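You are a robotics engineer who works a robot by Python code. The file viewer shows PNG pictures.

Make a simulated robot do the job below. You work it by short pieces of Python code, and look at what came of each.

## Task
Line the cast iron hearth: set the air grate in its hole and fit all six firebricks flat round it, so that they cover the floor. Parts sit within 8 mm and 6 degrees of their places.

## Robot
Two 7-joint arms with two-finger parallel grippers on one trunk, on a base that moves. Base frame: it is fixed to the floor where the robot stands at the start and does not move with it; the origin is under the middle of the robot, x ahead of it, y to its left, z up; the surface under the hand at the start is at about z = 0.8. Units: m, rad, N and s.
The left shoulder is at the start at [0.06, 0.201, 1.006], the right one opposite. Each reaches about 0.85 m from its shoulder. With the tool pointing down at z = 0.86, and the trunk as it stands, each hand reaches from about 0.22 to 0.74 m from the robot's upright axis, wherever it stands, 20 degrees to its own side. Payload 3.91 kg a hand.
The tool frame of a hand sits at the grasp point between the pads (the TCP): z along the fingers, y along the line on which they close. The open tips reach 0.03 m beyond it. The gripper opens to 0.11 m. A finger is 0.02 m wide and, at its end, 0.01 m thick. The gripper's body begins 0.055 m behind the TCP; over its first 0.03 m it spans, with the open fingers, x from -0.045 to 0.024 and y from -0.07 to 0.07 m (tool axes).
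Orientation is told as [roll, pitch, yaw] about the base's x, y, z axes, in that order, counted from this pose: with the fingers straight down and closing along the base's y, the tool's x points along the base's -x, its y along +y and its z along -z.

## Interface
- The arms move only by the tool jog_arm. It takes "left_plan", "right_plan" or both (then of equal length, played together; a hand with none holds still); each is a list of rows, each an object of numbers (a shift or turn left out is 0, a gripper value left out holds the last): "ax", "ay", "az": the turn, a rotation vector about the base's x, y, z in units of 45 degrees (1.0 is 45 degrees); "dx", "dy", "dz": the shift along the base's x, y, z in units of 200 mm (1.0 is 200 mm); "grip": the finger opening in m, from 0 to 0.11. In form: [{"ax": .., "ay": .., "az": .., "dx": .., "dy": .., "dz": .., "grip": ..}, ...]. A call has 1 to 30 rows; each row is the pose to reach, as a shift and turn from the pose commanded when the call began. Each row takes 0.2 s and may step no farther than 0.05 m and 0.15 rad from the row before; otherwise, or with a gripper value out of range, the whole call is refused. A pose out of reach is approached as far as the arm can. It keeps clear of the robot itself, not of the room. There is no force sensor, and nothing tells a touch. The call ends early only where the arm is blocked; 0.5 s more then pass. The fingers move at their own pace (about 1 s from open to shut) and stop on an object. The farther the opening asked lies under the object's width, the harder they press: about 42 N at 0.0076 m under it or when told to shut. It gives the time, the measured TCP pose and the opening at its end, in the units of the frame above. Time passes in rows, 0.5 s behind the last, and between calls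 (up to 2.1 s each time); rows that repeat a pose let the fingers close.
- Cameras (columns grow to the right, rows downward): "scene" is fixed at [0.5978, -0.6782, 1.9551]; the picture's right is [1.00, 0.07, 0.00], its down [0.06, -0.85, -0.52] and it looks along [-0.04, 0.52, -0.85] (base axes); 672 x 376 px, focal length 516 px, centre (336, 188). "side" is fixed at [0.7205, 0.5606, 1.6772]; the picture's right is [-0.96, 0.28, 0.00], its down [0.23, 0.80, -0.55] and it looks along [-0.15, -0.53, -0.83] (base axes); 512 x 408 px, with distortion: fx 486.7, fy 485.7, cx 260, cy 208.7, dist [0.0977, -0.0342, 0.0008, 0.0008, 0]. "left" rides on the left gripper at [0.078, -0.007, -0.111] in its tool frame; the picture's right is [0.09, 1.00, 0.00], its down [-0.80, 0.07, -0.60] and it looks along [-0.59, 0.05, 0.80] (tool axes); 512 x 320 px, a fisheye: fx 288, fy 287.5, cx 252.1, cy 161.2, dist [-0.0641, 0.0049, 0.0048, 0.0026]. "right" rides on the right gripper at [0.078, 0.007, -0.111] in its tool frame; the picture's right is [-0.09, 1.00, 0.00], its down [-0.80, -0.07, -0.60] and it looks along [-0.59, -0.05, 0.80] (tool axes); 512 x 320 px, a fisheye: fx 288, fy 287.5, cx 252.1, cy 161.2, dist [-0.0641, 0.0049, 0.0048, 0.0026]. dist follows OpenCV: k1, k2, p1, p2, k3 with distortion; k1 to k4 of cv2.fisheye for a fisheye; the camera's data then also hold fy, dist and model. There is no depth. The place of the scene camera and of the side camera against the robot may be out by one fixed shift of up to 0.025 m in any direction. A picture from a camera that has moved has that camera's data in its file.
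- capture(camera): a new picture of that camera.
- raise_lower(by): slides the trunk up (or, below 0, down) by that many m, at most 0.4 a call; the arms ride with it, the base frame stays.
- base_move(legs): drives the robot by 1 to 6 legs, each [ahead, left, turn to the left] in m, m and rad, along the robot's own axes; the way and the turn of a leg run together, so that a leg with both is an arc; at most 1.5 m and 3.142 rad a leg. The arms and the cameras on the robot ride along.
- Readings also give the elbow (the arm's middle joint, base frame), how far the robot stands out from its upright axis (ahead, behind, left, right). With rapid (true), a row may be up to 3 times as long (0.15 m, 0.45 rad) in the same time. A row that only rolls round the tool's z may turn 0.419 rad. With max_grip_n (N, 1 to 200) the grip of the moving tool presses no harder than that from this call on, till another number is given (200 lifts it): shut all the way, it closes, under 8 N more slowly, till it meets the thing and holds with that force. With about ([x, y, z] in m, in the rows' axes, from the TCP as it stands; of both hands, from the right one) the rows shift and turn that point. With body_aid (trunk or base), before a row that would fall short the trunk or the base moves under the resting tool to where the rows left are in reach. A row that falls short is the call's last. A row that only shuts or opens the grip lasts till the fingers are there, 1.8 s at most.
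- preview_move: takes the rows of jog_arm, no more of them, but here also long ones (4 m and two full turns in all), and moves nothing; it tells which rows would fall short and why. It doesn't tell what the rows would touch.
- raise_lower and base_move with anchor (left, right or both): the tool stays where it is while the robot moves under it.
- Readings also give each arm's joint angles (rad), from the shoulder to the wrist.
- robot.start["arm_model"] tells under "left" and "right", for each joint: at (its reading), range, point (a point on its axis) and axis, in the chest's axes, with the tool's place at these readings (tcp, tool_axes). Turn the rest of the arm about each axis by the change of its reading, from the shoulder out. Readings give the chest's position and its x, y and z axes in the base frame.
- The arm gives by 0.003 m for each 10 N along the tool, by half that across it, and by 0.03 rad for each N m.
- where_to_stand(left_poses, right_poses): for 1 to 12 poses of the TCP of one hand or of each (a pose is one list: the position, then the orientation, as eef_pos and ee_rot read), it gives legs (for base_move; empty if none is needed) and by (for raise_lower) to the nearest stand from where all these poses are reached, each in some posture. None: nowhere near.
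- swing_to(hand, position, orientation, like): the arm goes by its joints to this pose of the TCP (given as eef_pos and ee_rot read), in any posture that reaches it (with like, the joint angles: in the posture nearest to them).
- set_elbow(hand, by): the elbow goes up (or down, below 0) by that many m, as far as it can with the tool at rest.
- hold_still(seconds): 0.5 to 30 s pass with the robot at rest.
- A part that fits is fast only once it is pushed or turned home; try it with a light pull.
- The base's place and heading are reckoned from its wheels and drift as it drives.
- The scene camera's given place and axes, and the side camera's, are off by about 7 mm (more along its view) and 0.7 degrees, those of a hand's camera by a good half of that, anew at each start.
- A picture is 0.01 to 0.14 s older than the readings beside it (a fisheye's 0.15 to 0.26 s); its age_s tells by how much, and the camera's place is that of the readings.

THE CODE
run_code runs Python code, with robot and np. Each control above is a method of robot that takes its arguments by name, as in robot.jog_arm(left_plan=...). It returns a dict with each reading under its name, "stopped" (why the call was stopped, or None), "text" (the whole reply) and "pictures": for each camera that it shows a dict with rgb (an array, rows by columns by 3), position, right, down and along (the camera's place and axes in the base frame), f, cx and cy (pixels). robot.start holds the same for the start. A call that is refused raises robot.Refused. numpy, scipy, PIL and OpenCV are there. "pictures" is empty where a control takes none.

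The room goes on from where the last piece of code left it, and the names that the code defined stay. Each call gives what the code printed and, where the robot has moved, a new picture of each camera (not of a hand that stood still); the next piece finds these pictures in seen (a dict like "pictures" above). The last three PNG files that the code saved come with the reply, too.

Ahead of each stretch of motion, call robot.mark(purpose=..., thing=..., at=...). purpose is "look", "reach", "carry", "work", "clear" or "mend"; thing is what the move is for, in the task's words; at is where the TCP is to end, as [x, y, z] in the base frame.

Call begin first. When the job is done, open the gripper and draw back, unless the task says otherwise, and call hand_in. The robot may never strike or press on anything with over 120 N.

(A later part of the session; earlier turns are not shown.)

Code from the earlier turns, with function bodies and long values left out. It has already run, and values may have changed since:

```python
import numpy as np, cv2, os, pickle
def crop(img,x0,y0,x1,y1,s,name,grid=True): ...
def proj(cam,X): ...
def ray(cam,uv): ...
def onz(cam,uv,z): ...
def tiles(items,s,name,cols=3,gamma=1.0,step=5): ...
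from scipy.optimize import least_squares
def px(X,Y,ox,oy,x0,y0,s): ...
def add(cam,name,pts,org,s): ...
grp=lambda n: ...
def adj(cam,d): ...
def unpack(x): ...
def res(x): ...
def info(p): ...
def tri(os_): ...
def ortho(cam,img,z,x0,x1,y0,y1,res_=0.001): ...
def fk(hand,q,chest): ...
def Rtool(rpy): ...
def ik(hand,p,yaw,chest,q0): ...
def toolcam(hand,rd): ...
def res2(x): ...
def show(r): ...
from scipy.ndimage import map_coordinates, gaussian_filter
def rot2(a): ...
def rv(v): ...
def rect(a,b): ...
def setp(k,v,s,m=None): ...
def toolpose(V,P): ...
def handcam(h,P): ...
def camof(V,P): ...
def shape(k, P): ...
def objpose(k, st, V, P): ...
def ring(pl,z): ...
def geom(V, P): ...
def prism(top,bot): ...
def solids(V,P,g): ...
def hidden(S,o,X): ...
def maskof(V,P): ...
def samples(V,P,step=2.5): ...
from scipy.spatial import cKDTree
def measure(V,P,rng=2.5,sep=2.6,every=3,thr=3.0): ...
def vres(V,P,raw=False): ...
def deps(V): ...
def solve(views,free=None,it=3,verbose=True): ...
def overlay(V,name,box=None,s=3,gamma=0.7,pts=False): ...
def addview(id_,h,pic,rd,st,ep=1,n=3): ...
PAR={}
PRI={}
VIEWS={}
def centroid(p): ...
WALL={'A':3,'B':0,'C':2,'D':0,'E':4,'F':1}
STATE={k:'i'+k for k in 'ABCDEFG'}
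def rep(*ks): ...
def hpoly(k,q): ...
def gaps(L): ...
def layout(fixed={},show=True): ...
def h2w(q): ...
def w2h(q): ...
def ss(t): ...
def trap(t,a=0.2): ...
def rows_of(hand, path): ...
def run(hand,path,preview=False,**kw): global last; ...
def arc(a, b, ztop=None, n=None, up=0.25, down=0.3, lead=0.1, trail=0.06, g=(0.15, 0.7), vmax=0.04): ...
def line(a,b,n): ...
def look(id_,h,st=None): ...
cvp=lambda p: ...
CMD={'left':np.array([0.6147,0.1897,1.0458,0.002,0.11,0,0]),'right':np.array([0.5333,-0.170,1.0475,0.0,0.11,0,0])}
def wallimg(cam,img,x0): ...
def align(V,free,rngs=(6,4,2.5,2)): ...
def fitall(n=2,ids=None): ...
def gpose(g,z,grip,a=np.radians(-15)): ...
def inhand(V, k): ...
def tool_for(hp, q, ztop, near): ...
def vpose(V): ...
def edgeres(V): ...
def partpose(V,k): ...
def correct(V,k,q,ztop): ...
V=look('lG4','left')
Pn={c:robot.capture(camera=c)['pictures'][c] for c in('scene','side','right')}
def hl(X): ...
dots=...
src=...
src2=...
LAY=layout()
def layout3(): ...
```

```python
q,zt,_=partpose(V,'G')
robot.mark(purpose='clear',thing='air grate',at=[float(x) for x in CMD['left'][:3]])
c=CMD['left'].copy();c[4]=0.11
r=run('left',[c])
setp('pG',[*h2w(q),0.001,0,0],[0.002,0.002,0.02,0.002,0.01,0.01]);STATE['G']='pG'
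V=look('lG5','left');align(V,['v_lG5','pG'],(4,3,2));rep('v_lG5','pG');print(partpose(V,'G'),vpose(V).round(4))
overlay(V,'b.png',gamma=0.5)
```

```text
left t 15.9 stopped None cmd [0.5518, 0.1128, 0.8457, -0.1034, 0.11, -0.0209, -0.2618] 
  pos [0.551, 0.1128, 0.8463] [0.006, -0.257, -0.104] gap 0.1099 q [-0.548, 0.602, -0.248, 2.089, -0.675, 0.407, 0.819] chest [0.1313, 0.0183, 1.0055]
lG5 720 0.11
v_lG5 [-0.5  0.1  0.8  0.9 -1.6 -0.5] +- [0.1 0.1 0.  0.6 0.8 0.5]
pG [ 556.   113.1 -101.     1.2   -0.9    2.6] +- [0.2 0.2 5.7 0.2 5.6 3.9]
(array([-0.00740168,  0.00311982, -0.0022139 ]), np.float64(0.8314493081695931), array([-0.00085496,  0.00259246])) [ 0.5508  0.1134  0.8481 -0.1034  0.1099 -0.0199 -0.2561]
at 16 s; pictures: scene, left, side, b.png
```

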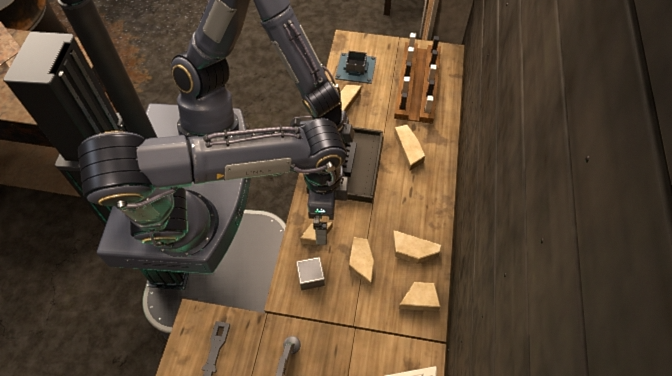

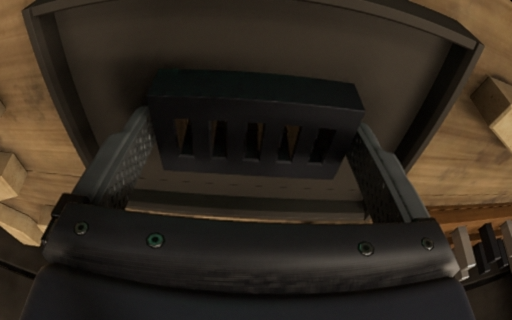

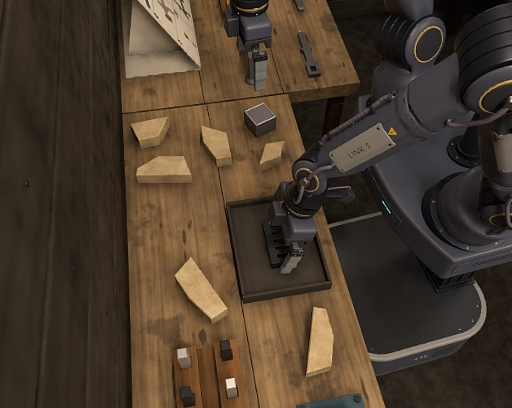

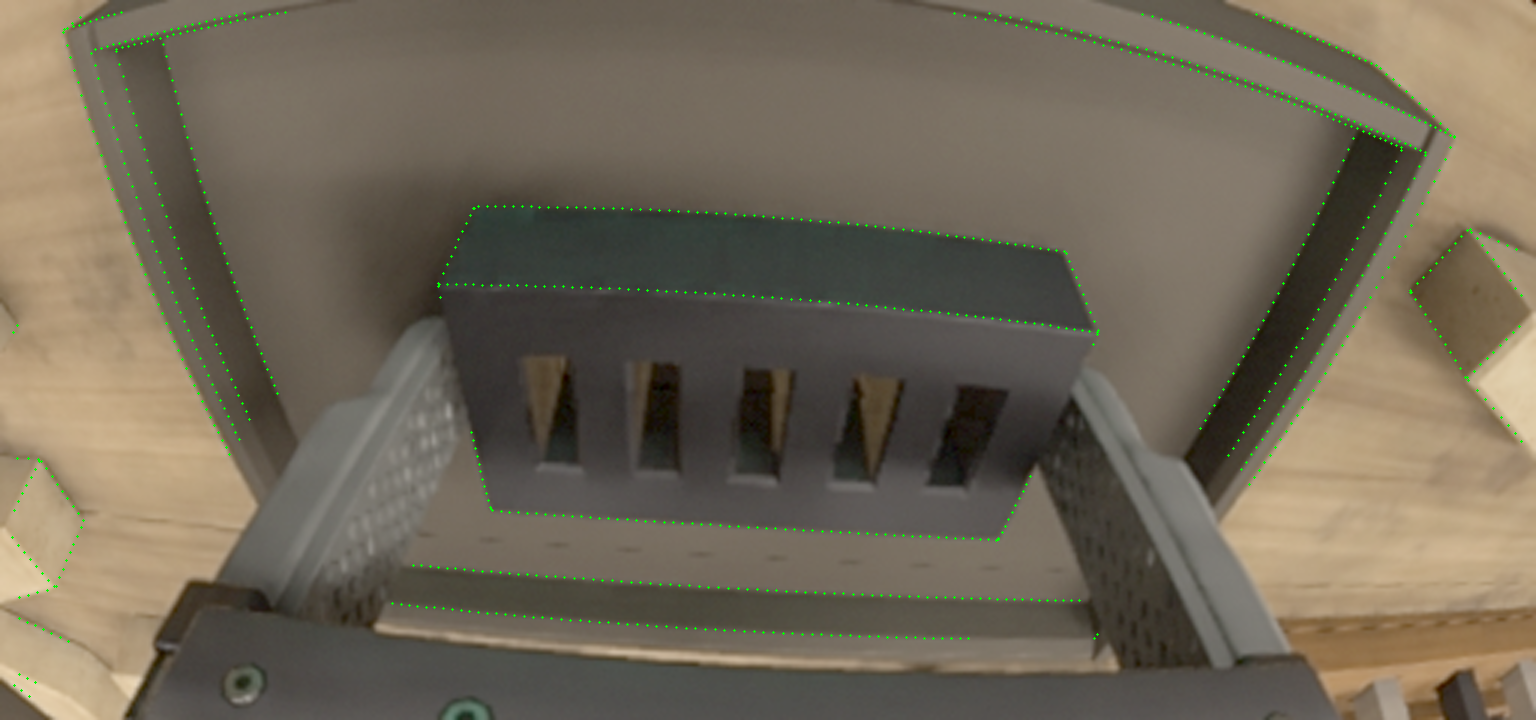

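```python
GX={'A':0.004,'B':0.006,'C':-0.004,'D':0.0135,'E':0.0,'F':0.0}
GE={'A':0,'B':2,'C':0,'D':2,'E':1,'F':3}
FLIP={'A':0,'B':1,'C':0,'D':1,'E':1,'F':0}
DEPTH=0.0062
def grasp_geom(k):
    p=shape(k,PAR)[0];n=len(p);ys=[];an=[]
    for i in(WALL[k],GE[k]):
        a,b=p[i],p[(i+1)%n];s=(b[1]-a[1])/(b[0]-a[0]);ys.append(a[1]+s*(GX[k]-a[0]));an.append(s)
    return np.array([GX[k],np.mean(ys)]),ys[1]-ys[0],np.mean(an)
def pickpose(k,near=None):
    g,w,da=grasp_geom(k);q=PAR[STATE[k]];yaw=q[2]+da+np.pi*FLIP[k];yaw=(yaw+np.pi)%(2*np.pi)-np.pi
    return np.r_[q[:2]+rot2(q[2])@g,PAR['z'][0]+PAR['z'][1]-DEPTH+0.03,yaw,w+0.016,0,0]
for k in 'ABCDEF': print(k,pickpose(k).round(4),np.degrees(pickpose(k)[3]).round(1))
t=pickpose('B');hov=t.copy();hov[2]+=0.025
path=arc(CMD['left'],hov,ztop=0.892,up=0.2,down=0.3,lead=0.14,trail=0.0,g=(0.25,0.8));print(len(path));print(path[:5].round(3))
robot.mark(purpose='reach',thing='firebrick',at=[float(x) for x in t[:3]])
r=run('left',path)
V=look('lB0','left');align(V,['v_lB0'],(5,3,2));rep('v_lB0');print(vpose(V).round(4))
overlay(V,'b.png',gamma=0.7)
```

```text
A [0.5484 0.3247 0.8515 1.1303 0.0559 0.     0.    ] 64.8
B [0.733  0.1635 0.8515 1.9065 0.062  0.     0.    ] 109.2
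C [ 0.5027 -0.1129  0.8515  1.0639  0.0557  0.      0.    ] 61.0
D [ 0.6181 -0.1837  0.8515  1.4843  0.0707  0.      0.    ] 85.0
E [ 0.7393 -0.1341  0.8515 -0.2698  0.0678  0.      0.    ] -15.5
F [ 0.7559 -0.2491  0.8515 -0.0004  0.0715  0.      0.    ] -0.0
20
[[ 0.552  0.113  0.853 -0.103  0.11  -0.021 -0.262]
 [ 0.552  0.113  0.869 -0.103  0.11  -0.021 -0.262]
 [ 0.552  0.113  0.885 -0.102  0.11  -0.021 -0.262]
 [ 0.555  0.114  0.892 -0.07   0.11  -0.021 -0.257]
 [ 0.562  0.116  0.892  0.008  0.11  -0.02  -0.247]]
left t 20.5 stopped None cmd [0.733, 0.1635, 0.8765, 1.9065, 0.062, 0.0, 0.0] 
  pos [0.7315, 0.1644, 0.8785] [0.0, -0.001, 1.905] gap 0.0619 q [-0.398, 0.983, -0.499, 1.134, 0.068, 1.121, 1.972] chest [0.1318, 0.0182, 1.0055]
lB0 395 0.16
v_lB0 [ 0.6  1.  -0.6 -4.  -3.8  1.9] +- [0.1 0.1 0.1 1.  0.8 0.8]
[ 0.7322  0.1643  0.8785  1.9082  0.0619 -0.004  -0.0038]
at 21 s; pictures: scene, left, side, b.png
```

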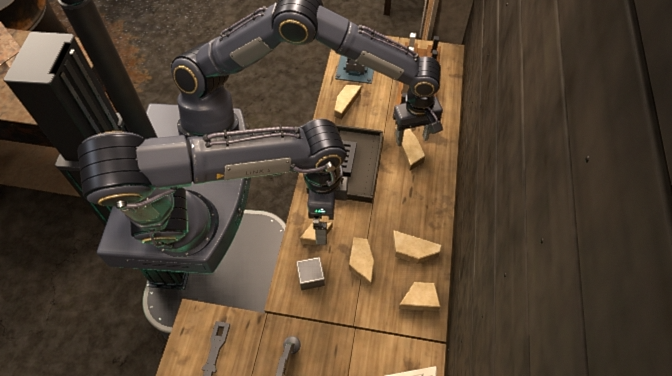

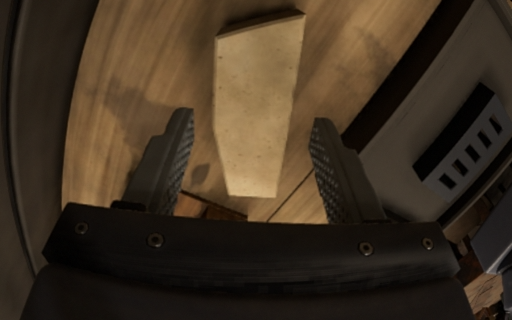

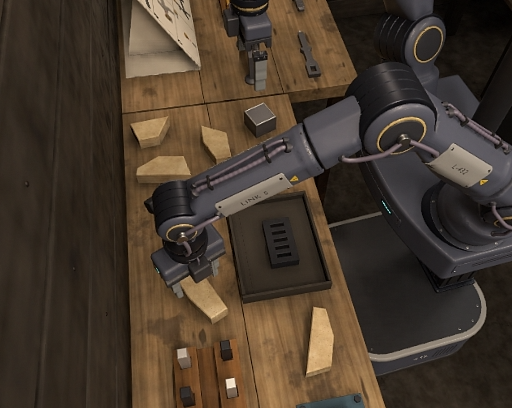

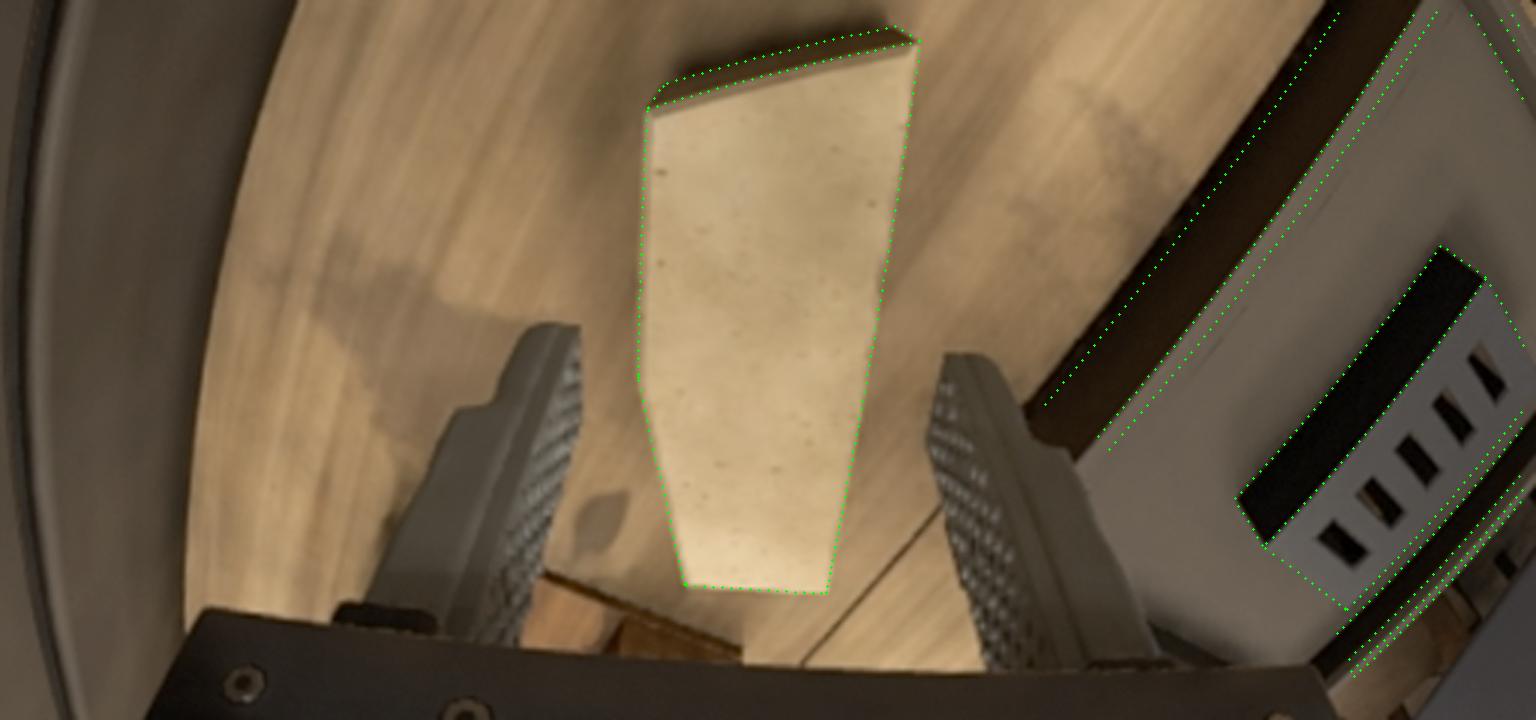

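```python
fitall(2);rep('z','I2','H','H_dim','G_dim','pG','he_left','v_lB0','iB');print((shape('B',PAR)[0]*1000).round(1).tolist())
def grab(k,V,dz=0.0):
    hand=V['cam'];t=pickpose(k);vp=vpose(V);t[3]+=2*np.pi*np.round((vp[3]-t[3])/(2*np.pi));t[2]+=dz
    c=V['cmd']+(t-vp);c[4]=V['cmd'][4];print('correction',(c-V['cmd']).round(4))
    a=CMD[hand].copy();n=4;tt=np.arange(1,n+1)/n
    path=a+(c-a)*ss(tt/0.6)[:,None];path[:,2]=a[2]+(c[2]-a[2])*ss(tt)
    cc=c.copy();cc[4]=grasp_geom(k)[1]-0.012
    run(hand,list(path)+[cc])
    st=dict(STATE);nm='j'+k;setp(nm,PAR[STATE[k]],[0.002,0.002,0.03]);STATE[k]=nm
    W=look(hand[0]+k+'1',hand);PAR['v_'+W['id']][:]=0
    align(W,['v_'+W['id'],nm],(4,3,2));vp=vpose(W);print('pose',vp.round(4),'depth',round(PAR['z'][0]+PAR['z'][1]-(vp[2]-0.03),4),'width model',round(grasp_geom(k)[1],4))
    overlay(W,'b.png');return W
V=grab('B',V)
```

```text
scene0:250/0.13 side0:305/0.12 l0:592/0.15 l1:417/0.12 r0:233/0.11 r1:426/0.15 lG0:307/0.24 scene1:26/0.13 side1:94/0.42 lG1:323/0.16 lG2:303/0.11 lG3:710/0.14 lG4:732/0.10 lG5:722/0.12 lB0:395/0.11
z [800.   27.7  25.7   9.5  25.5] +- [0.5 0.1 0.1 0.1 0.2]
I2 [1.9 3.8] +- [0.1 0.1]
H [563.  109.2 -98.9] +- [0.4 0.4 1.6]
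H_dim [ 79.4 102.6   4.9] +- [0.1 0.2 0.1]
G_dim [27.3 49.1 20.8] +- [0.1 0.1 0.1]
pG [ 555.9  113.  -100.1    1.2    0.1    0.1] +- [0.4 0.4 3.3 0.2 2.8 3.2]
he_left [-3.2 -0.1 11.1 -3.7 -2.   1.9] +- [0.2 0.3 0.3 1.3 1.5 1.5]
v_lB0 [ 0.6  0.7 -0.4 -3.4 -3.9  0.8] +- [0.5 0.4 0.4 1.9 1.6 1.6]
iB [  729.4   168.5 -1234.4] +- [ 1.   1.  15.5]
[[-62.8, -21.0], [66.1, -21.3], [48.6, 25.1], [-7.3, 24.5], [-62.9, 13.0]]
correction [ 0.0008 -0.0006 -0.0272  0.0043  0.      0.0033  0.0038]
left t 22.3 stopped None cmd [0.7338, 0.1629, 0.8493, 1.9108, 0.0338, 0.0033, 0.0038] 
  pos [0.7349, 0.1645, 0.8496] [0.003, 0.0, 1.906] gap 0.0463 q [-0.377, 1.028, -0.49, 1.138, 0.077, 1.07, 1.967] chest [0.1318, 0.0182, 1.0055]
lB1 329 0.13
pose [ 0.7353  0.1627  0.8516  1.908   0.0463 -0.0023 -0.0028] depth 0.0061 width model 0.0458
at 22 s; pictures: scene, left, side, b.png
```

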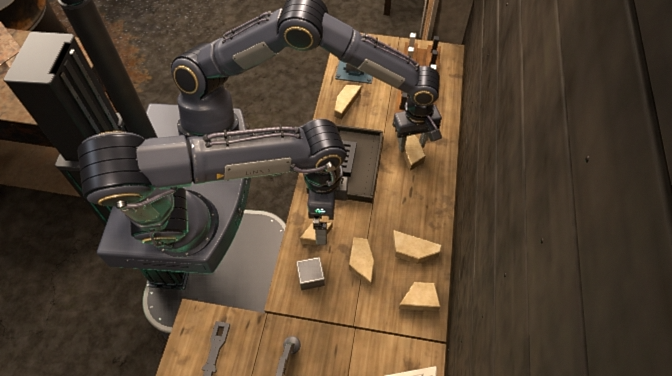

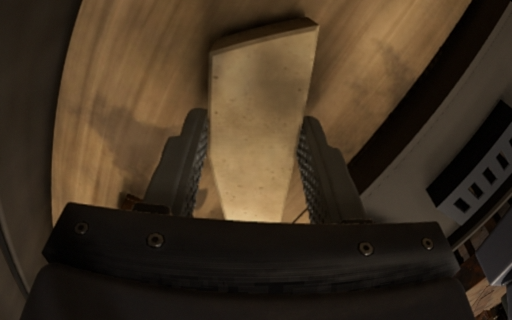

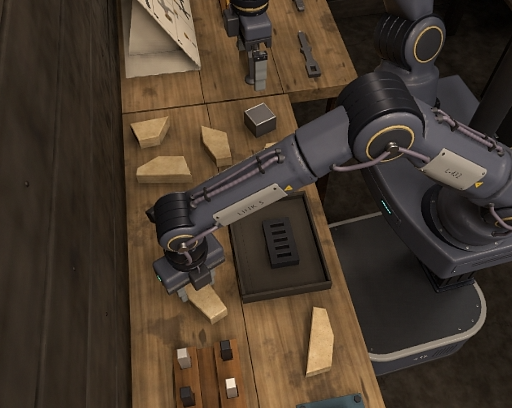

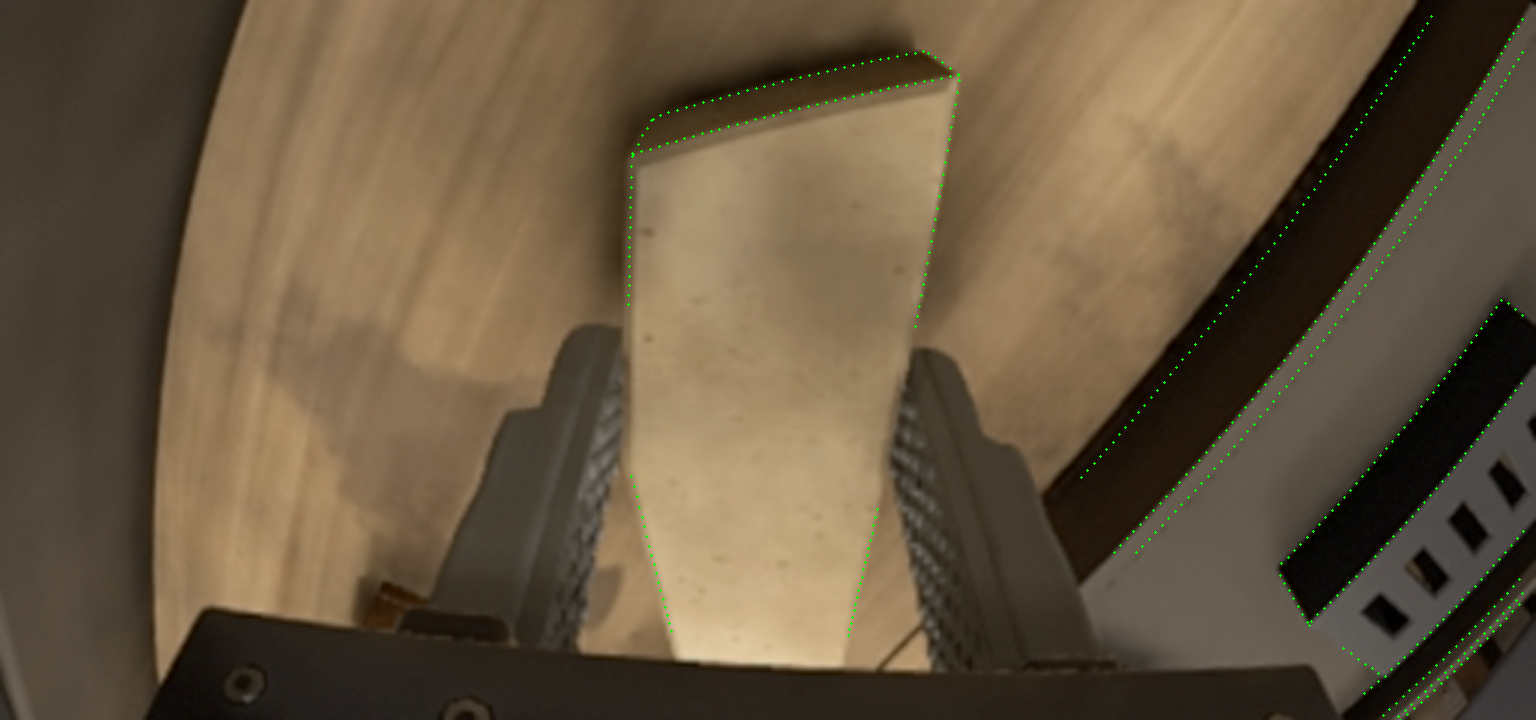

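```python
def layout(fixed={},show=True,free_gap=False):
    fixed=dict(fixed);fixed.setdefault('G',w2h(PAR['pG'][:3]))
    fr=[k for k in 'ABCDEF' if k not in fixed]
    def mk(x): return {**fixed,**{k:x[3*i:3*i+3] for i,k in enumerate(fr)}}
    def f(x):
        g=gaps(mk(x));return np.concatenate([(v-(x[-1]*0.5 if k[1]=='I' else x[-1]))*(1.5 if k[1]=='I' else 1) for k,v in g.items() if k[0] in fr or k[1] in fr])*1000
    s=least_squares(f,np.r_[np.concatenate([LAY[k] for k in fr]),0.002]);L=mk(s.x)
    if show: print('gap',round(s.x[-1]*1000,2),{k:(v*1000).round(1).tolist() for k,v in gaps(L).items()})
    return L
OUT={'A':(-1,1),'B':(1,1),'C':(-1,0),'D':(1,-1),'E':(-1,-1),'F':(1,0)}
PLACED={}
def ztop(zb): return zb+PAR['z'][1]
def entry(k,b): return LAY[k]+np.r_[np.array(OUT[k])*b,0]
def carry(k,V,zb,yaw_near,bias=0.0007,zcarry=0.857,off=(0,0,0),**kw):
    hand=V['cam'];hp=inhand(V,k);setp('h'+k,hp,[0.001,0.001,0.0007,0.006,0.03,0.008]);print('in hand',hp.round(4))
    t=tool_for(hp,h2w(entry(k,bias)),ztop(zb),yaw_near);t[4]=CMD[hand][4];t[:3]+=off
    zc=t[2]+zcarry-zb;a=CMD[hand]
    par=dict(up=0.22,down=0.26,lead=0.1,trail=0.12);par.update(kw)
    path=arc(a,t,ztop=zc,**par);print(len(path),'rows')
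    robot.mark(purpose='carry',thing='firebrick',at=[float(t[0]),float(t[1]),float(t[2]-zb+0.8096)])
    return path
def check(k,id_,hand,rngs=(5,3,2),name='b.png'):
    STATE[k]='h'+k;W=look(id_,hand);align(W,['v_'+id_,'h'+k],rngs);status(k,W);overlay(W,name);return W
def status(k,W):
    q,zt,tl=partpose(W,k);q[2]=LAY[k][2]+(q[2]-LAY[k][2]+np.pi)%(2*np.pi)-np.pi
    L={**{j:LAY[j] for j in PLACED},'G':LAY['G'],k:q}
    print(k,'off (mm,mm,mrad)',((q-LAY[k])*1000).round(1),'bottom z',round(zt-PAR['z'][1],4),'tilt',(tl*1000).round(1),'in hand',(PAR[W['st'][k]]*1000).round(1))
    print('  gaps',{a:(v*1000).round(1).tolist() for a,v in gaps(L).items() if k in a[:2]},'arm err',((vpose(W)-W['cmd'])*1000).round(1))
    return q
fitall(1)
LAY=layout()
path=carry('B',V,0.8375,0.0);print(path[:,:4].round(3))
r=run('left',path)
V=check('B','lB2','left')
```

```text
scene0:250/0.13 side0:305/0.12 l0:588/0.15 l1:413/0.13 r0:235/0.11 r1:426/0.16 lG0:304/0.26 scene1:26/0.14 side1:94/0.42 lG1:323/0.17 lG2:304/0.11 lG3:715/0.14 lG4:733/0.11 lG5:724/0.12 lB0:395/0.11 lB1:330/0.09
gap 2.0 {'AI0': [1.0, 1.2], 'AI3': [1.2, 0.8], 'AG': [2.5, 1.8], 'AB': [2.3, 1.7], 'AC': [1.4, 2.8], 'BI3': [1.1, 0.9], 'BI2': [0.9, 1.1], 'BG': [1.8, 2.2], 'BF': [2.1, 1.9], 'FI2': [1.0, 0.6], 'FG': [1.8, 1.2], 'FD': [1.4, 2.5], 'DI2': [0.8, 1.2], 'DI1': [1.0, 0.9], 'DG': [1.7, 1.9], 'DE': [2.3, 2.0], 'EI1': [1.1, 1.1], 'EI0': [0.8, 1.3], 'EG': [2.2, 2.0], 'EC': [2.2, 2.0], 'CI0': [0.9, 1.2], 'CG': [2.1, 2.1]}
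in hand [ 0.0069  0.0027 -0.0239  0.0011 -0.0031  3.1379]
22 rows
[[ 0.734  0.163  0.856  1.911]
 [ 0.734  0.163  0.871  1.911]
 [ 0.733  0.163  0.889  1.896]
 [ 0.728  0.164  0.904  1.836]
 [ 0.72   0.165  0.909  1.73 ]
 [ 0.709  0.166  0.909  1.589]
 [ 0.698  0.168  0.909  1.447]
 [ 0.687  0.17   0.909  1.304]
 [ 0.676  0.171  0.909  1.162]
 [ 0.664  0.173  0.909  1.019]
 [ 0.653  0.174  0.909  0.877]
 [ 0.642  0.176  0.909  0.734]
 [ 0.631  0.177  0.909  0.592]
 [ 0.62   0.179  0.909  0.449]
 [ 0.609  0.181  0.909  0.307]
 [ 0.598  0.182  0.909  0.164]
 [ 0.588  0.184  0.908  0.034]
 [ 0.581  0.185  0.904 -0.052]
 [ 0.578  0.185  0.9   -0.091]
 [ 0.578  0.185  0.895 -0.094]
 [ 0.578  0.185  0.891 -0.094]
 [ 0.578  0.185  0.889 -0.094]]
left t 27.0 stopped None cmd [0.5779, 0.1851, 0.8891, -0.0944, 0.0338, -0.0008, 0.0032] 
  pos [0.5776, 0.1854, 0.8905] [0.001, 0.01, -0.096] gap 0.046 q [-0.239, 0.532, -0.094, 1.82, -0.387, 0.895, 0.321] chest [0.1307, 0.0192, 1.0056]
lB2 615 0.18
B off (mm,mm,mrad) [-1.   0.7 13.8] bottom z 0.8418 tilt [11.8 50.2] in hand [   6.4    2.3  -22.8    5.9   38.7 3150.8]
  gaps {'BI3': [-0.5, 1.1], 'BI2': [1.8, 2.3], 'BG': [1.8, 3.0]} arm err [-1.   0.4  3.3  0.9 12.2  3.2  9.1]
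at 27 s; pictures: scene, left, side, b.png
```

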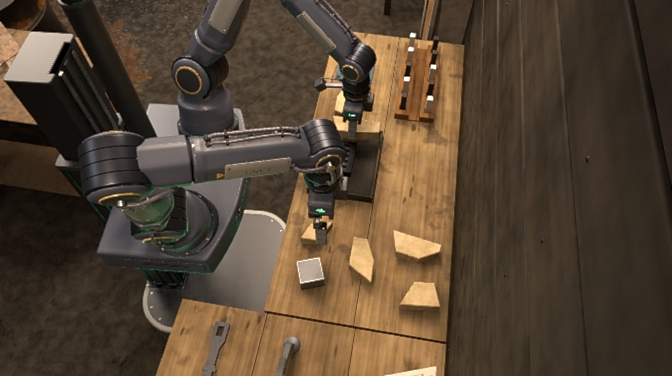

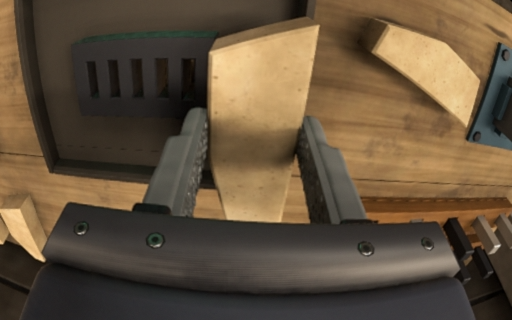

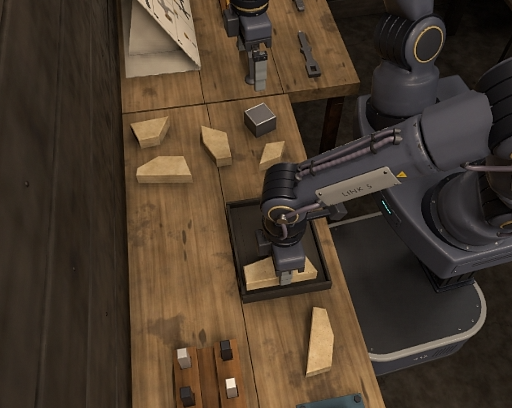

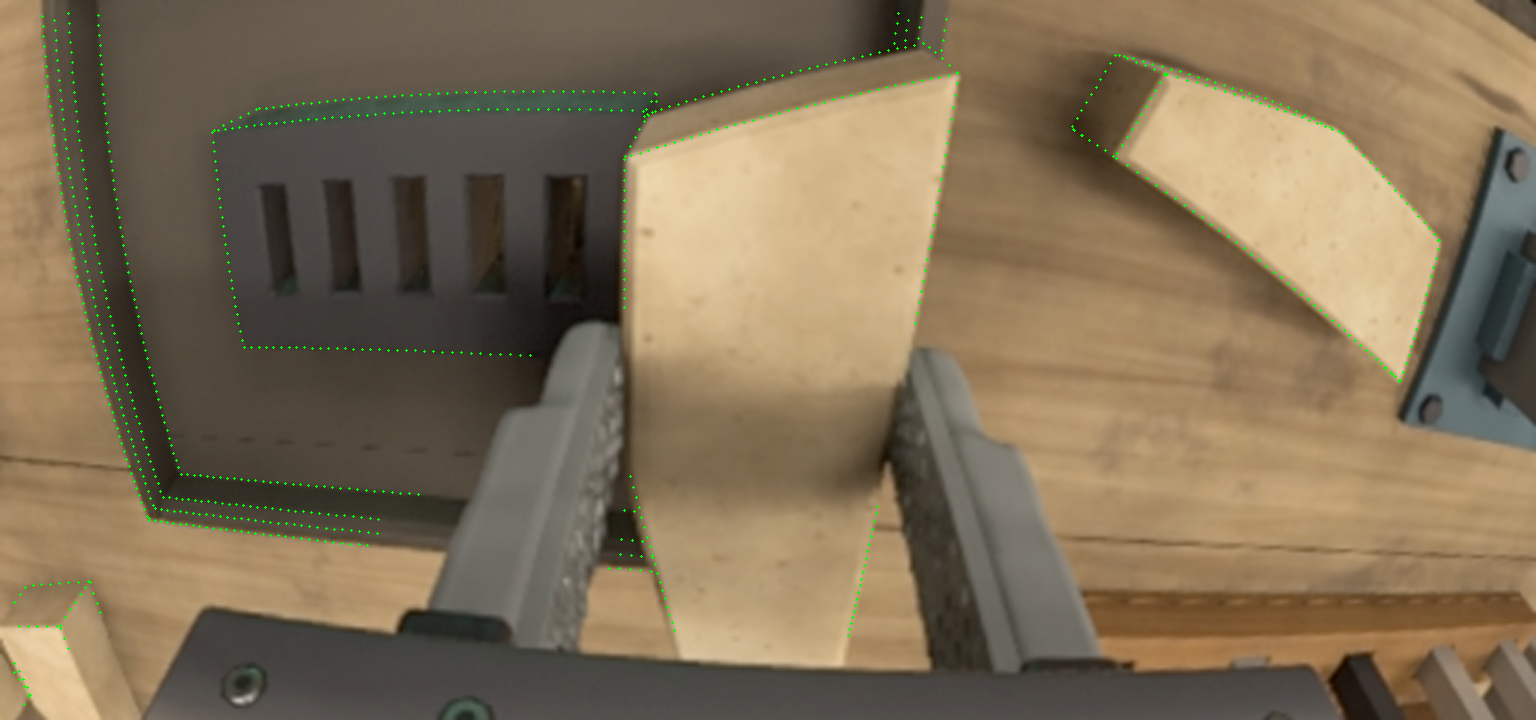

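```python
def slip(k,Va,Vb):
    g=geom(Va,PAR);uv=proj(camof(Va,PAR),g[k+'t']);m=np.zeros(Va['img'].shape[:2],np.uint8)
    ring_=g[k+'t'];pts=np.concatenate([ring_[i]+(ring_[(i+1)%len(ring_)]-ring_[i])*np.linspace(0,1,6)[:,None] for i in range(len(ring_))])
    cv2.fillPoly(m,[np.round(proj(camof(Va,PAR),pts)).astype(np.int32)],1);m=cv2.erode(m,np.ones((11,11),np.uint8));m[maskof(Va,PAR)>0]=0
    def hp(W):
        a=np.log(W['img'].astype(float).mean(2)+5);return gaussian_filter(a,0.8)-gaussian_filter(a,2.2)
    a,b=hp(Va),hp(Vb);Y,X=np.nonzero(m);out=[]
    for sel in(Y<np.median(Y),Y>=np.median(Y)):
        best=max((np.corrcoef(a[Y[sel],X[sel]],map_coordinates(b,[Y[sel]+dy,X[sel]+dx],order=1))[0,1],dx,dy) for dx in np.arange(-2,2.01,0.25) for dy in np.arange(-4,4.01,0.25))
        out.append(np.round(best,2).tolist())
    print('slip (corr,dx,dy px) near/far half',out);return max(abs(v) for o in out for v in o[1:])
print(slip('B',VIEWS['lB1'],V))
fitall(1,ids=[k for k in VIEWS if k!='lB2'])
hp=inhand(VIEWS['lB1'],'B');setp('hB',hp,[0.0003,0.0003,0.0002,0.003,0.003,0.003])
align(V,['v_lB2','hB'],(2,2));q=status('B',V);print(hp.round(4))
overlay(V,'a.png',box=(190,0,340,230),s=5);overlay(VIEWS['lB1'],'b.png',box=(190,0,340,230),s=5)
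```

```text
slip (corr,dx,dy px) near/far half [[0.7, 0.0, -0.25], [0.65, -0.25, 0.0]]
0.25
scene0:250/0.13 side0:305/0.12 l0:587/0.15 l1:409/0.13 r0:235/0.11 r1:426/0.16 lG0:300/0.26 scene1:26/0.15 side1:94/0.42 lG1:323/0.17 lG2:303/0.11 lG3:722/0.15 lG4:735/0.12 lG5:725/0.12 lB0:398/0.12 lB1:336/0.10
lB2 613 0.19
B off (mm,mm,mrad) [-0.6  1.4  1.9] bottom z 0.8402 tilt [2.4 8.2] in hand [   6.8    3.   -24.4    0.4   -3.9 3138.9]
  gaps {'BI3': [-0.4, -0.3], 'BI2': [1.6, 1.8], 'BG': [3.1, 3.6]} arm err [-1.   0.4  3.3  0.9 12.2  3.3  8.9]
[ 0.0069  0.0027 -0.024   0.0014 -0.0034  3.1369]
at 27 s; pictures: a.png, b.png
```

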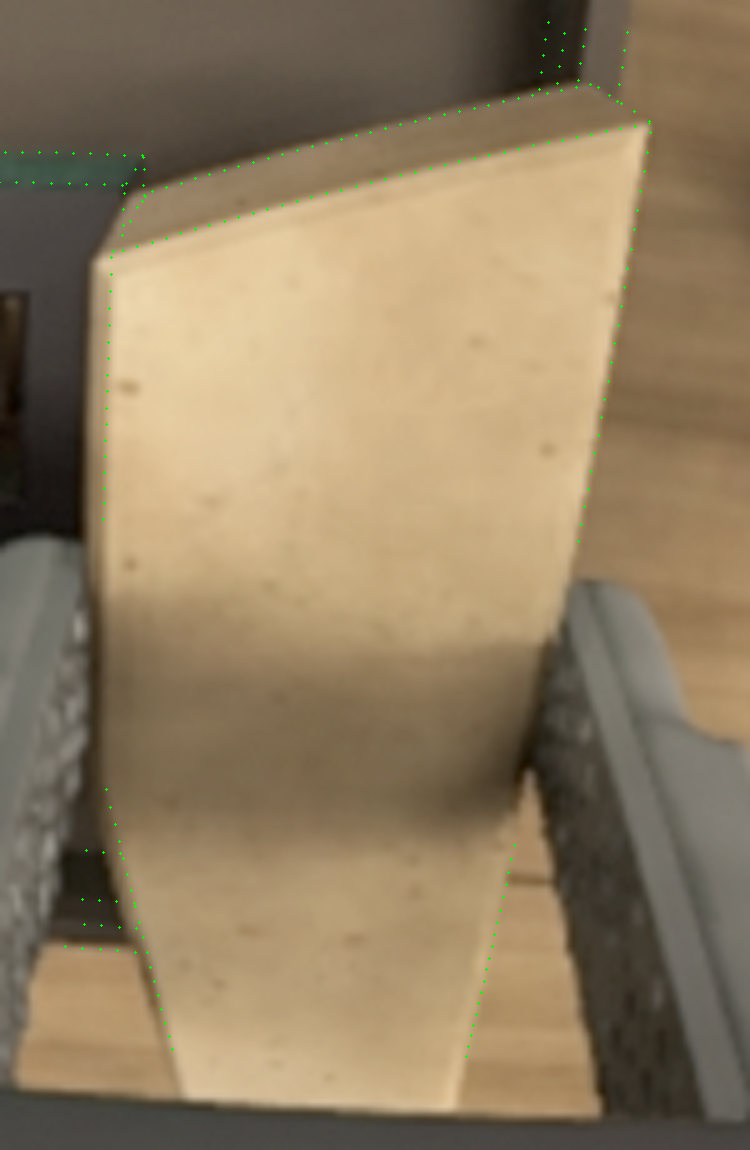

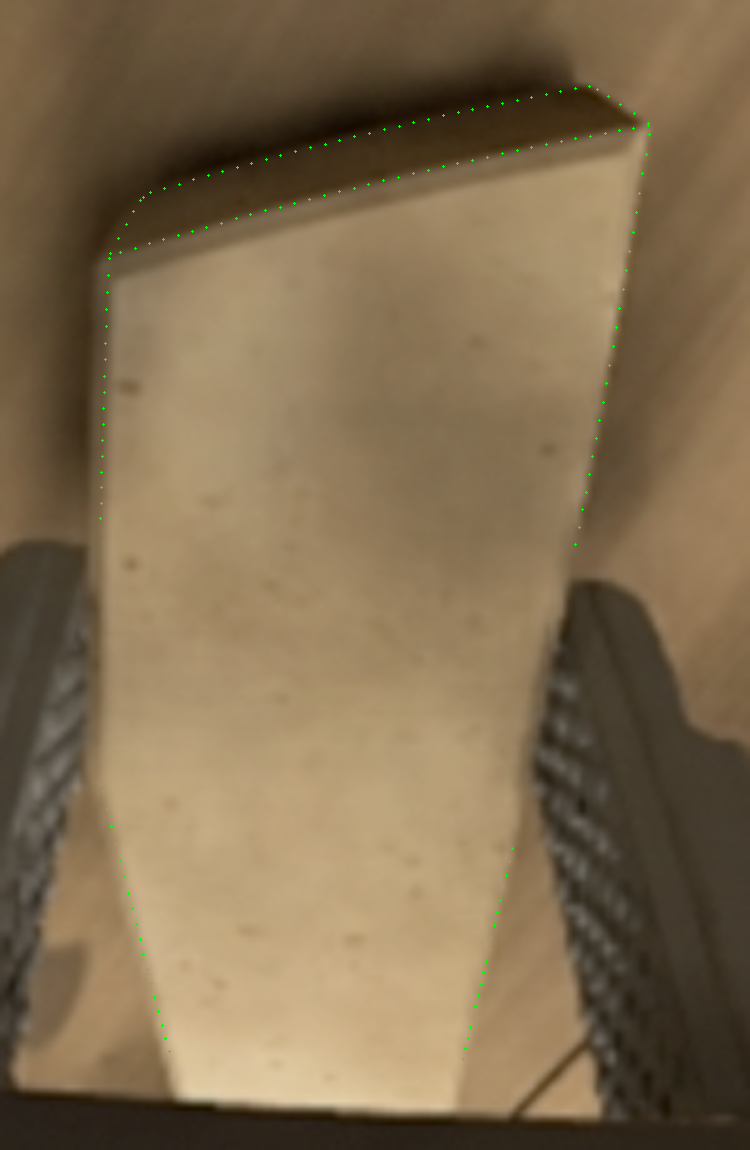

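```python
src3=r'''
from scipy.special import ndtr
def inset(p,c):
    e=np.roll(p,-1,0)-p;e=e/np.hypot(*e.T)[:,None];n=np.c_[-e[:,1],e[:,0]];m=np.roll(n,1,0)
    return p+c*(n+m)/(1+(n*m).sum(1))[:,None]
def geom(V,P):
    g={};z=P['z'];bv=P['bev']
    for k,st in V['st'].items():
        pl,h=shape(k,P);p,R=objpose(k,st,V,P)
        c,ch,cb=(bv[3],bv[3],0) if k=='G' else bv[:3]
        g[k+'t']=ring(pl,0)@R.T+p;g[k+'b']=ring(pl,-h+cb)@R.T+p;g[k+'u']=ring(inset(pl,c),ch)@R.T+p
    hp=P['H'];R=rv([0,0,hp[2]]);p=np.r_[hp[:2],z[0]];a,b,w=P['H_dim'];o=P['O'];c,ch=P['I2']
    W=lambda pl,zz: ring(pl,zz)@R.T+p
    g['Ht']=W(rect(a+w,b+w),z[2]);g['Hb']=W(rect(a+w,b+w),0);g['It']=W(rect(a,b),z[2]);g['Ib']=W(rect(a-c,b-c),z[3]);g['Mm']=W(rect(a-c,b-c),z[2]-ch)
    g['Ot']=W(rect(o[2],o[3])+o[:2],z[3]);g['Ob']=W(rect(o[2],o[3])+o[:2],0)
    return g
def solids(V,P,g):
    S=[]
    for k in V['st']:
        a=prism(g[k+'t'],g[k+'b']);b=prism(g[k+'u'],g[k+'t']);S.append(np.r_[a[1:],b[:1],b[2:]])
    for i in range(4):
        j=(i+1)%4
        for A,B in(('Ht','It'),('Ht','Mm'),('Ib','Ot')):
            t=np.array([g[A][i],g[A][j],g[B][j],g[B][i]]);t[:,2]=g[B][0,2];b=t.copy();b[:,2]=g['Hb'][0,2];S.append(prism(t,b))
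    return S
def hidden(S,o,X):
    D=X-o;L=np.linalg.norm(D,axis=1);hid=np.zeros(len(X),bool)
    for pl in S:
        den=D@pl[:,:3].T;num=(pl[:,3]-0.00004)-pl[:,:3]@o
        with np.errstate(divide='ignore',invalid='ignore'): t=num/den
        t0=np.where(den<0,t,-1).max(1);t1=np.where(den>0,t,9).min(1)
        hid|=(t0<t1)&(t0<1)&(t1>0)
    return hid
BLUR={'left':0.85,'right':0.95,'scene':0.6,'side':0.6}
def own(e): return 'H' if e[0][0] in 'HIM' else e[0][0]
def measure(V,P,rng=2.0,seg=9,blur=None):
    ed,s=samples(V,P);img=V['img'].astype(float);T=cKDTree(s[:,2:4]);m=maskof(V,P);ob=[];cs=[]
    sb=blur or BLUR[V['cam']];dl=np.arange(-rng,rng+0.01,0.1);ow=[own(e) for e in ed]
    for ei in np.unique(s[:,0]).astype(int):
        e=ed[ei]
        if e[0]!=e[2] or e[0] in V.get('skip',()): continue
        se=s[s[:,0]==ei];i=1
        while i+seg<len(se):
            ch=se[i:i+seg]
            if ch[-1,6]-ch[0,6]!=seg-1: i+=1;continue
            i+=seg;c=ch[seg//2];n=c[4:6];tg=np.array([n[1],-n[0]]);q={ei:0.0};bad=False;lo,hi=-30,30
            nb=s[T.query_ball_point(c[2:4],14)];d=nb[:,2:4]-c[2:4];dn=d@n;dt=d@tg;par=np.abs(nb[:,4:6]@n)>0.97
            oth=[]
            for ej in np.unique(nb[:,0]).astype(int):
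                if ej==ei: continue
                k=(nb[:,0]==ej)&(np.abs(dt)<seg/2+0.5)
                if not k.any(): continue
                if ow[ej]==ow[ei] and par[k].all() and k.sum()>=seg-3: q[ej]=dn[k].mean()
                else: oth+=list(dn[k])
            # chain of the same part's edges that lie close together
            it=sorted(q.items(),key=lambda a:a[1]);j=[a[0] for a in it].index(ei);j0=j1=j
            while j0>0 and it[j0][1]-it[j0-1][1]<5: j0-=1
            while j1<len(it)-1 and it[j1+1][1]-it[j1][1]<5: j1+=1
            oth+=[a[1] for a in it[:j0]+it[j1+1:]];it=it[j0:j1+1];qs=np.array([a[1] for a in it])
            if min(a[0] for a in it if ed[a[0]][0]==ed[a[0]][2] and ed[a[0]][0] not in V.get('skip',()))!=ei: continue
            lo=qs[0]-rng-1.8;hi=qs[-1]+rng+1.8
            for x in oth:
                if qs[0]-3.2<x<qs[-1]+3.2: bad=True
                elif x<qs[0]: lo=max(lo,x+1.5)
                else: hi=min(hi,x-1.5)
            if bad: continue
            ds=np.arange(lo,hi,0.5);pts=ch[None,:,2:4]+ds[:,None,None]*ch[None,:,4:6]
            if pts.min()<1 or pts[...,0].max()>m.shape[1]-2 or pts[...,1].max()>m.shape[0]-2: continue
            pr=np.stack([map_coordinates(img[:,:,k],[pts[...,1],pts[...,0]],order=1).mean(1) for k in range(3)],1)
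            B=np.concatenate([np.ones((len(dl),len(ds),1)),np.broadcast_to(((ds-ds.mean()))[None,:,None],(len(dl),len(ds),1)),ndtr((ds[None,:,None]-dl[:,None,None]-qs)/sb)],2)
            sn=0.6+0.02*(pr.max(0)-pr.min(0)).mean()
            reg=np.diag(np.r_[0,(sn*3/0.8)**2,np.full(len(qs),(sn*3/50)**2)])
            Bt=B.transpose(0,2,1);co=np.linalg.solve(Bt@B+reg,Bt@pr);cost=((B@co-pr)**2).sum((1,2))+np.einsum('dkc,k->d',co**2,np.diag(reg))
            j=np.argmin(cost);s2=max(cost[j]/(3*len(ds)),sn**2*0.5)*3*3
            w=np.exp(-(cost-cost[j])/(2*s2)-0.5*(dl/(rng*0.7))**2);w/=w.sum();mu=w@dl;sd=np.sqrt(w@(dl-mu)**2)
            amp=np.linalg.norm(co[j,2:],axis=1)/np.sqrt(3)
            if amp.max()<5 or j in(0,len(dl)-1) or sd>0.45*rng: continue
            cs.append(cost[j]/(3*len(ds))/sn**2)
            sig=np.hypot(0.15 if len(qs)<2 or np.diff(qs).min()>1.8 else 0.3,1.3*sd)*(2 if len(qs)==1 and e[0][1]=='b' and e[0][0]!='I' else 1)
            # book the shift on every edge of the group, by its share of the contrast
            for (ej,qq),a in zip(it,amp):
                sh=a*a/(amp**2).sum()
                if sh<0.04: continue
                k=nb[:,0]==ej;r_=nb[k][np.argmin(np.abs(dt[k]))];ob.append((ej,r_[1],*(r_[2:4]+mu*n),*n,sig/np.sqrt(sh)))
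    V['ed']=ed;V['ob']=ob=np.array(ob).reshape(-1,7);V['cost']=np.array(cs)
    for ei in np.unique(ob[:,0]):
        k=ob[:,0]==ei;ob[k,6]*=np.sqrt(max(1,k.sum()/3))
'''
src=src.replace("k=['z','I2','H',","k=['z','I2','bev','H',").replace("k!='It': ed.append","k!='It': ed.append")
exec(src);exec(src3)
setp('bev',[0.0015,0.0015,0.0008,0.0006],[0.0003,0.0003,0.0008,0.0003])
import time
for id_ in('lB2','r1','side0','scene0'):
    W=VIEWS[id_];o=[]
    for b in(0.5,0.65,0.8,0.95,1.1):
        t0=time.time();measure(W,PAR,blur=b);o.append((b,len(W['cost']),round(float(np.median(W['cost'])),2)))
    print(id_,o,round(time.time()-t0,2))
def prof(W,uv,n,L=8):
    ds=np.arange(-L,L+.1,1);n=np.array(n,float);n/=np.hypot(*n);tg=np.array([n[1],-n[0]]);pts=np.array(uv)+ds[:,None,None]*n+np.arange(-3,4)[None,:,None]*tg
    return map_coordinates(W['img'].astype(float).mean(2),[pts[...,1],pts[...,0]],order=1).mean(1).round(0)
print(prof(VIEWS['lB2'],(209,85),(1,0.02)));print(prof(VIEWS['lB1'],(260,37),(0.25,1)));print(prof(VIEWS['lB2'],(313,55),(1,0.15)))
```

```text
lB2 [(0.5, 142, 1.17), (0.65, 146, 0.89), (0.8, 150, 0.88), (0.95, 154, 1.04), (1.1, 153, 1.36)] 0.23
r1 [(0.5, 116, 2.38), (0.65, 116, 1.51), (0.8, 117, 1.13), (0.95, 116, 1.02), (1.1, 116, 1.33)] 0.3
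side0 [(0.5, 105, 2.4), (0.65, 105, 3.12), (0.8, 104, 4.33), (0.95, 104, 6.45), (1.1, 104, 8.25)] 0.48
scene0 [(0.5, 75, 1.98), (0.65, 77, 2.34), (0.8, 77, 3.67), (0.95, 76, 4.75), (1.1, 74, 6.26)] 0.27
[ 17.  17.  16.  15.  13.  21.  56.  89. 107. 113. 140. 161. 170. 170. 169. 170. 171.]
[21. 23. 23. 24. 24. 25. 25. 28. 41. 57. 63. 63. 65. 78. 93. 97. 95.]
[161. 161. 161. 161. 161. 164. 166. 167. 161. 128.  90.  78.  80.  81.  82.  82.  82.]
at 27 s; pictures: none, as the robot has not moved
```

```python
BLUR.update(left=0.75,right=0.9,scene=0.5,side=0.5)
# outlines were measured about half a bevel too small
for k in 'ABCDEF':
    p=inset(shape(k,PAR)[0],-0.0004);PAR['s_'+k][:]=p.ravel();PRI['s_'+k][0][:]=p.ravel()
PAR['z'][1]-=0.0006
VIEWS['lB1']['st']['B']='jB'
for W in VIEWS.values():
    W['skip']=tuple(s for s in W.get('skip',()) if s!='Mm')+('Ot','Ob')
setp('hB',inhand(VIEWS['lB1'],'B'),[0.001,0.001,0.0003,0.003,0.003,0.005])
for i in range(4):
    fitall(1);setp('hB',PAR['hB'],[0.001,0.001,0.0003,0.003,0.003,0.005],inhand(VIEWS['lB1'],'B'))
rep('z','bev','I2','H','H_dim','G_dim','pG','he_left','he_right','hB');print(inhand(VIEWS['lB1'],'B').round(4))
print({k:round(grasp_geom(k)[1]*1000,1) for k in 'ABCDEF'})
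LAY=layout();layout3();q=status('B',V)
overlay(V,'a.png',box=(190,0,340,230),s=5);overlay(VIEWS['lB1'],'b.png',box=(190,0,340,230),s=5);overlay(V,'c.png',box=(0,0,250,200),s=5,gamma=0.5)
```

```text
scene0:164/0.14 side0:196/0.14 l0:241/0.08 l1:201/0.09 r0:86/0.08 r1:195/0.10 lG0:145/0.13 scene1:67/0.23 side1:92/0.11 lG1:149/0.08 lG2:139/0.09 lG3:243/0.12 lG4:290/0.11 lG5:294/0.11 lB0:174/0.09 lB1:163/0.09 lB2:244/0.12
scene0:173/0.15 side0:198/0.13 l0:241/0.08 l1:196/0.09 r0:85/0.06 r1:198/0.11 lG0:150/0.12 scene1:68/0.23 side1:108/0.13 lG1:153/0.08 lG2:143/0.10 lG3:241/0.11 lG4:288/0.12 lG5:294/0.12 lB0:184/0.10 lB1:167/0.12 lB2:248/0.11
scene0:173/0.15 side0:195/0.12 l0:240/0.08 l1:198/0.09 r0:88/0.06 r1:195/0.11 lG0:153/0.11 scene1:70/0.24 side1:105/0.10 lG1:152/0.08 lG2:142/0.09 lG3:240/0.11 lG4:289/0.11 lG5:291/0.11 lB0:188/0.09 lB1:167/0.12 lB2:247/0.11
scene0:172/0.15 side0:196/0.12 l0:241/0.08 l1:198/0.09 r0:89/0.06 r1:194/0.12 lG0:154/0.12 scene1:69/0.22 side1:108/0.10 lG1:154/0.08 lG2:142/0.09 lG3:240/0.11 lG4:288/0.11 lG5:291/0.10 lB0:190/0.09 lB1:167/0.11 lB2:250/0.11
z [799.2  28.4  26.2  10.1  26.6] +- [0.4 0.2 0.2 0.2 0.3]
bev [1.5 1.6 1.2 0.6] +- [0.  0.1 0.3 0. ]
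I2 [1.9 3.8] +- [0.1 0.1]
H [562.7 109.3 -97.7] +- [0.3 0.4 1.6]
H_dim [ 79.4 102.7   4.9] +- [0.1 0.2 0. ]
G_dim [27.3 49.3 20.9] +- [0.1 0.1 0.2]
pG [555.8 112.9 -96.1   0.9   2.9   4.7] +- [0.3 0.4 3.1 0.2 2.5 2.4]
he_left [-3.  -0.2 11.  -3.6 -2.5  1.4] +- [0.2 0.3 0.3 1.3 1.4 1.5]
he_right [ 2.8 -3.8 -0.1  1.5 -1.   3.2] +- [0.5 0.6 0.5 2.7 3.2 2.3]
hB [   7.1    2.5  -23.1   -0.3    1.1 3137.2] +- [0.7 0.6 0.3 2.9 2.6 4.7]
[ 0.0074  0.0027 -0.0232  0.0001 -0.0019  3.1374]
{'A': np.float64(40.7), 'B': np.float64(46.4), 'C': np.float64(40.7), 'D': np.float64(55.2), 'E': np.float64(52.2), 'F': np.float64(55.5)}
gap 1.26 {'AI0': [0.7, 0.7], 'AI3': [0.7, 0.6], 'AG': [1.4, 1.3], 'AB': [1.6, 1.2], 'AC': [1.0, 1.6], 'BI3': [0.7, 0.7], 'BI2': [0.5, 0.9], 'BG': [1.4, 1.5], 'BF': [1.2, 0.9], 'FI2': [0.7, 0.5], 'FG': [1.4, 1.3], 'FD': [0.7, 1.4], 'DI2': [0.2, 0.6], 'DI1': [0.7, 0.6], 'DG': [0.9, 1.6], 'DE': [0.9, 0.5], 'EI1': [0.8, 0.5], 'EI0': [0.2, 0.6], 'EG': [1.3, 1.6], 'EC': [1.0, 1.6], 'CI0': [0.8, 0.8], 'CG': [1.3, 1.9]}
G [-7.35  2.89] wall,grate,brick gaps [0.36 1.7  1.43] rms 0.24
B off (mm,mm,mrad) [-0.3  0.4  2.2] bottom z 0.8409 tilt [ 3.6 13. ] in hand [   7.1    2.5  -23.1   -0.3    1.1 3137.2]
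  gaps {'BI3': [0.1, 0.4], 'BI2': [0.8, 1.3], 'BG': [1.7, 1.9]} arm err [-1.   0.2  3.4  0.4 12.2  4.7  8.7]
at 27 s; pictures: a.png, b.png, c.png
```

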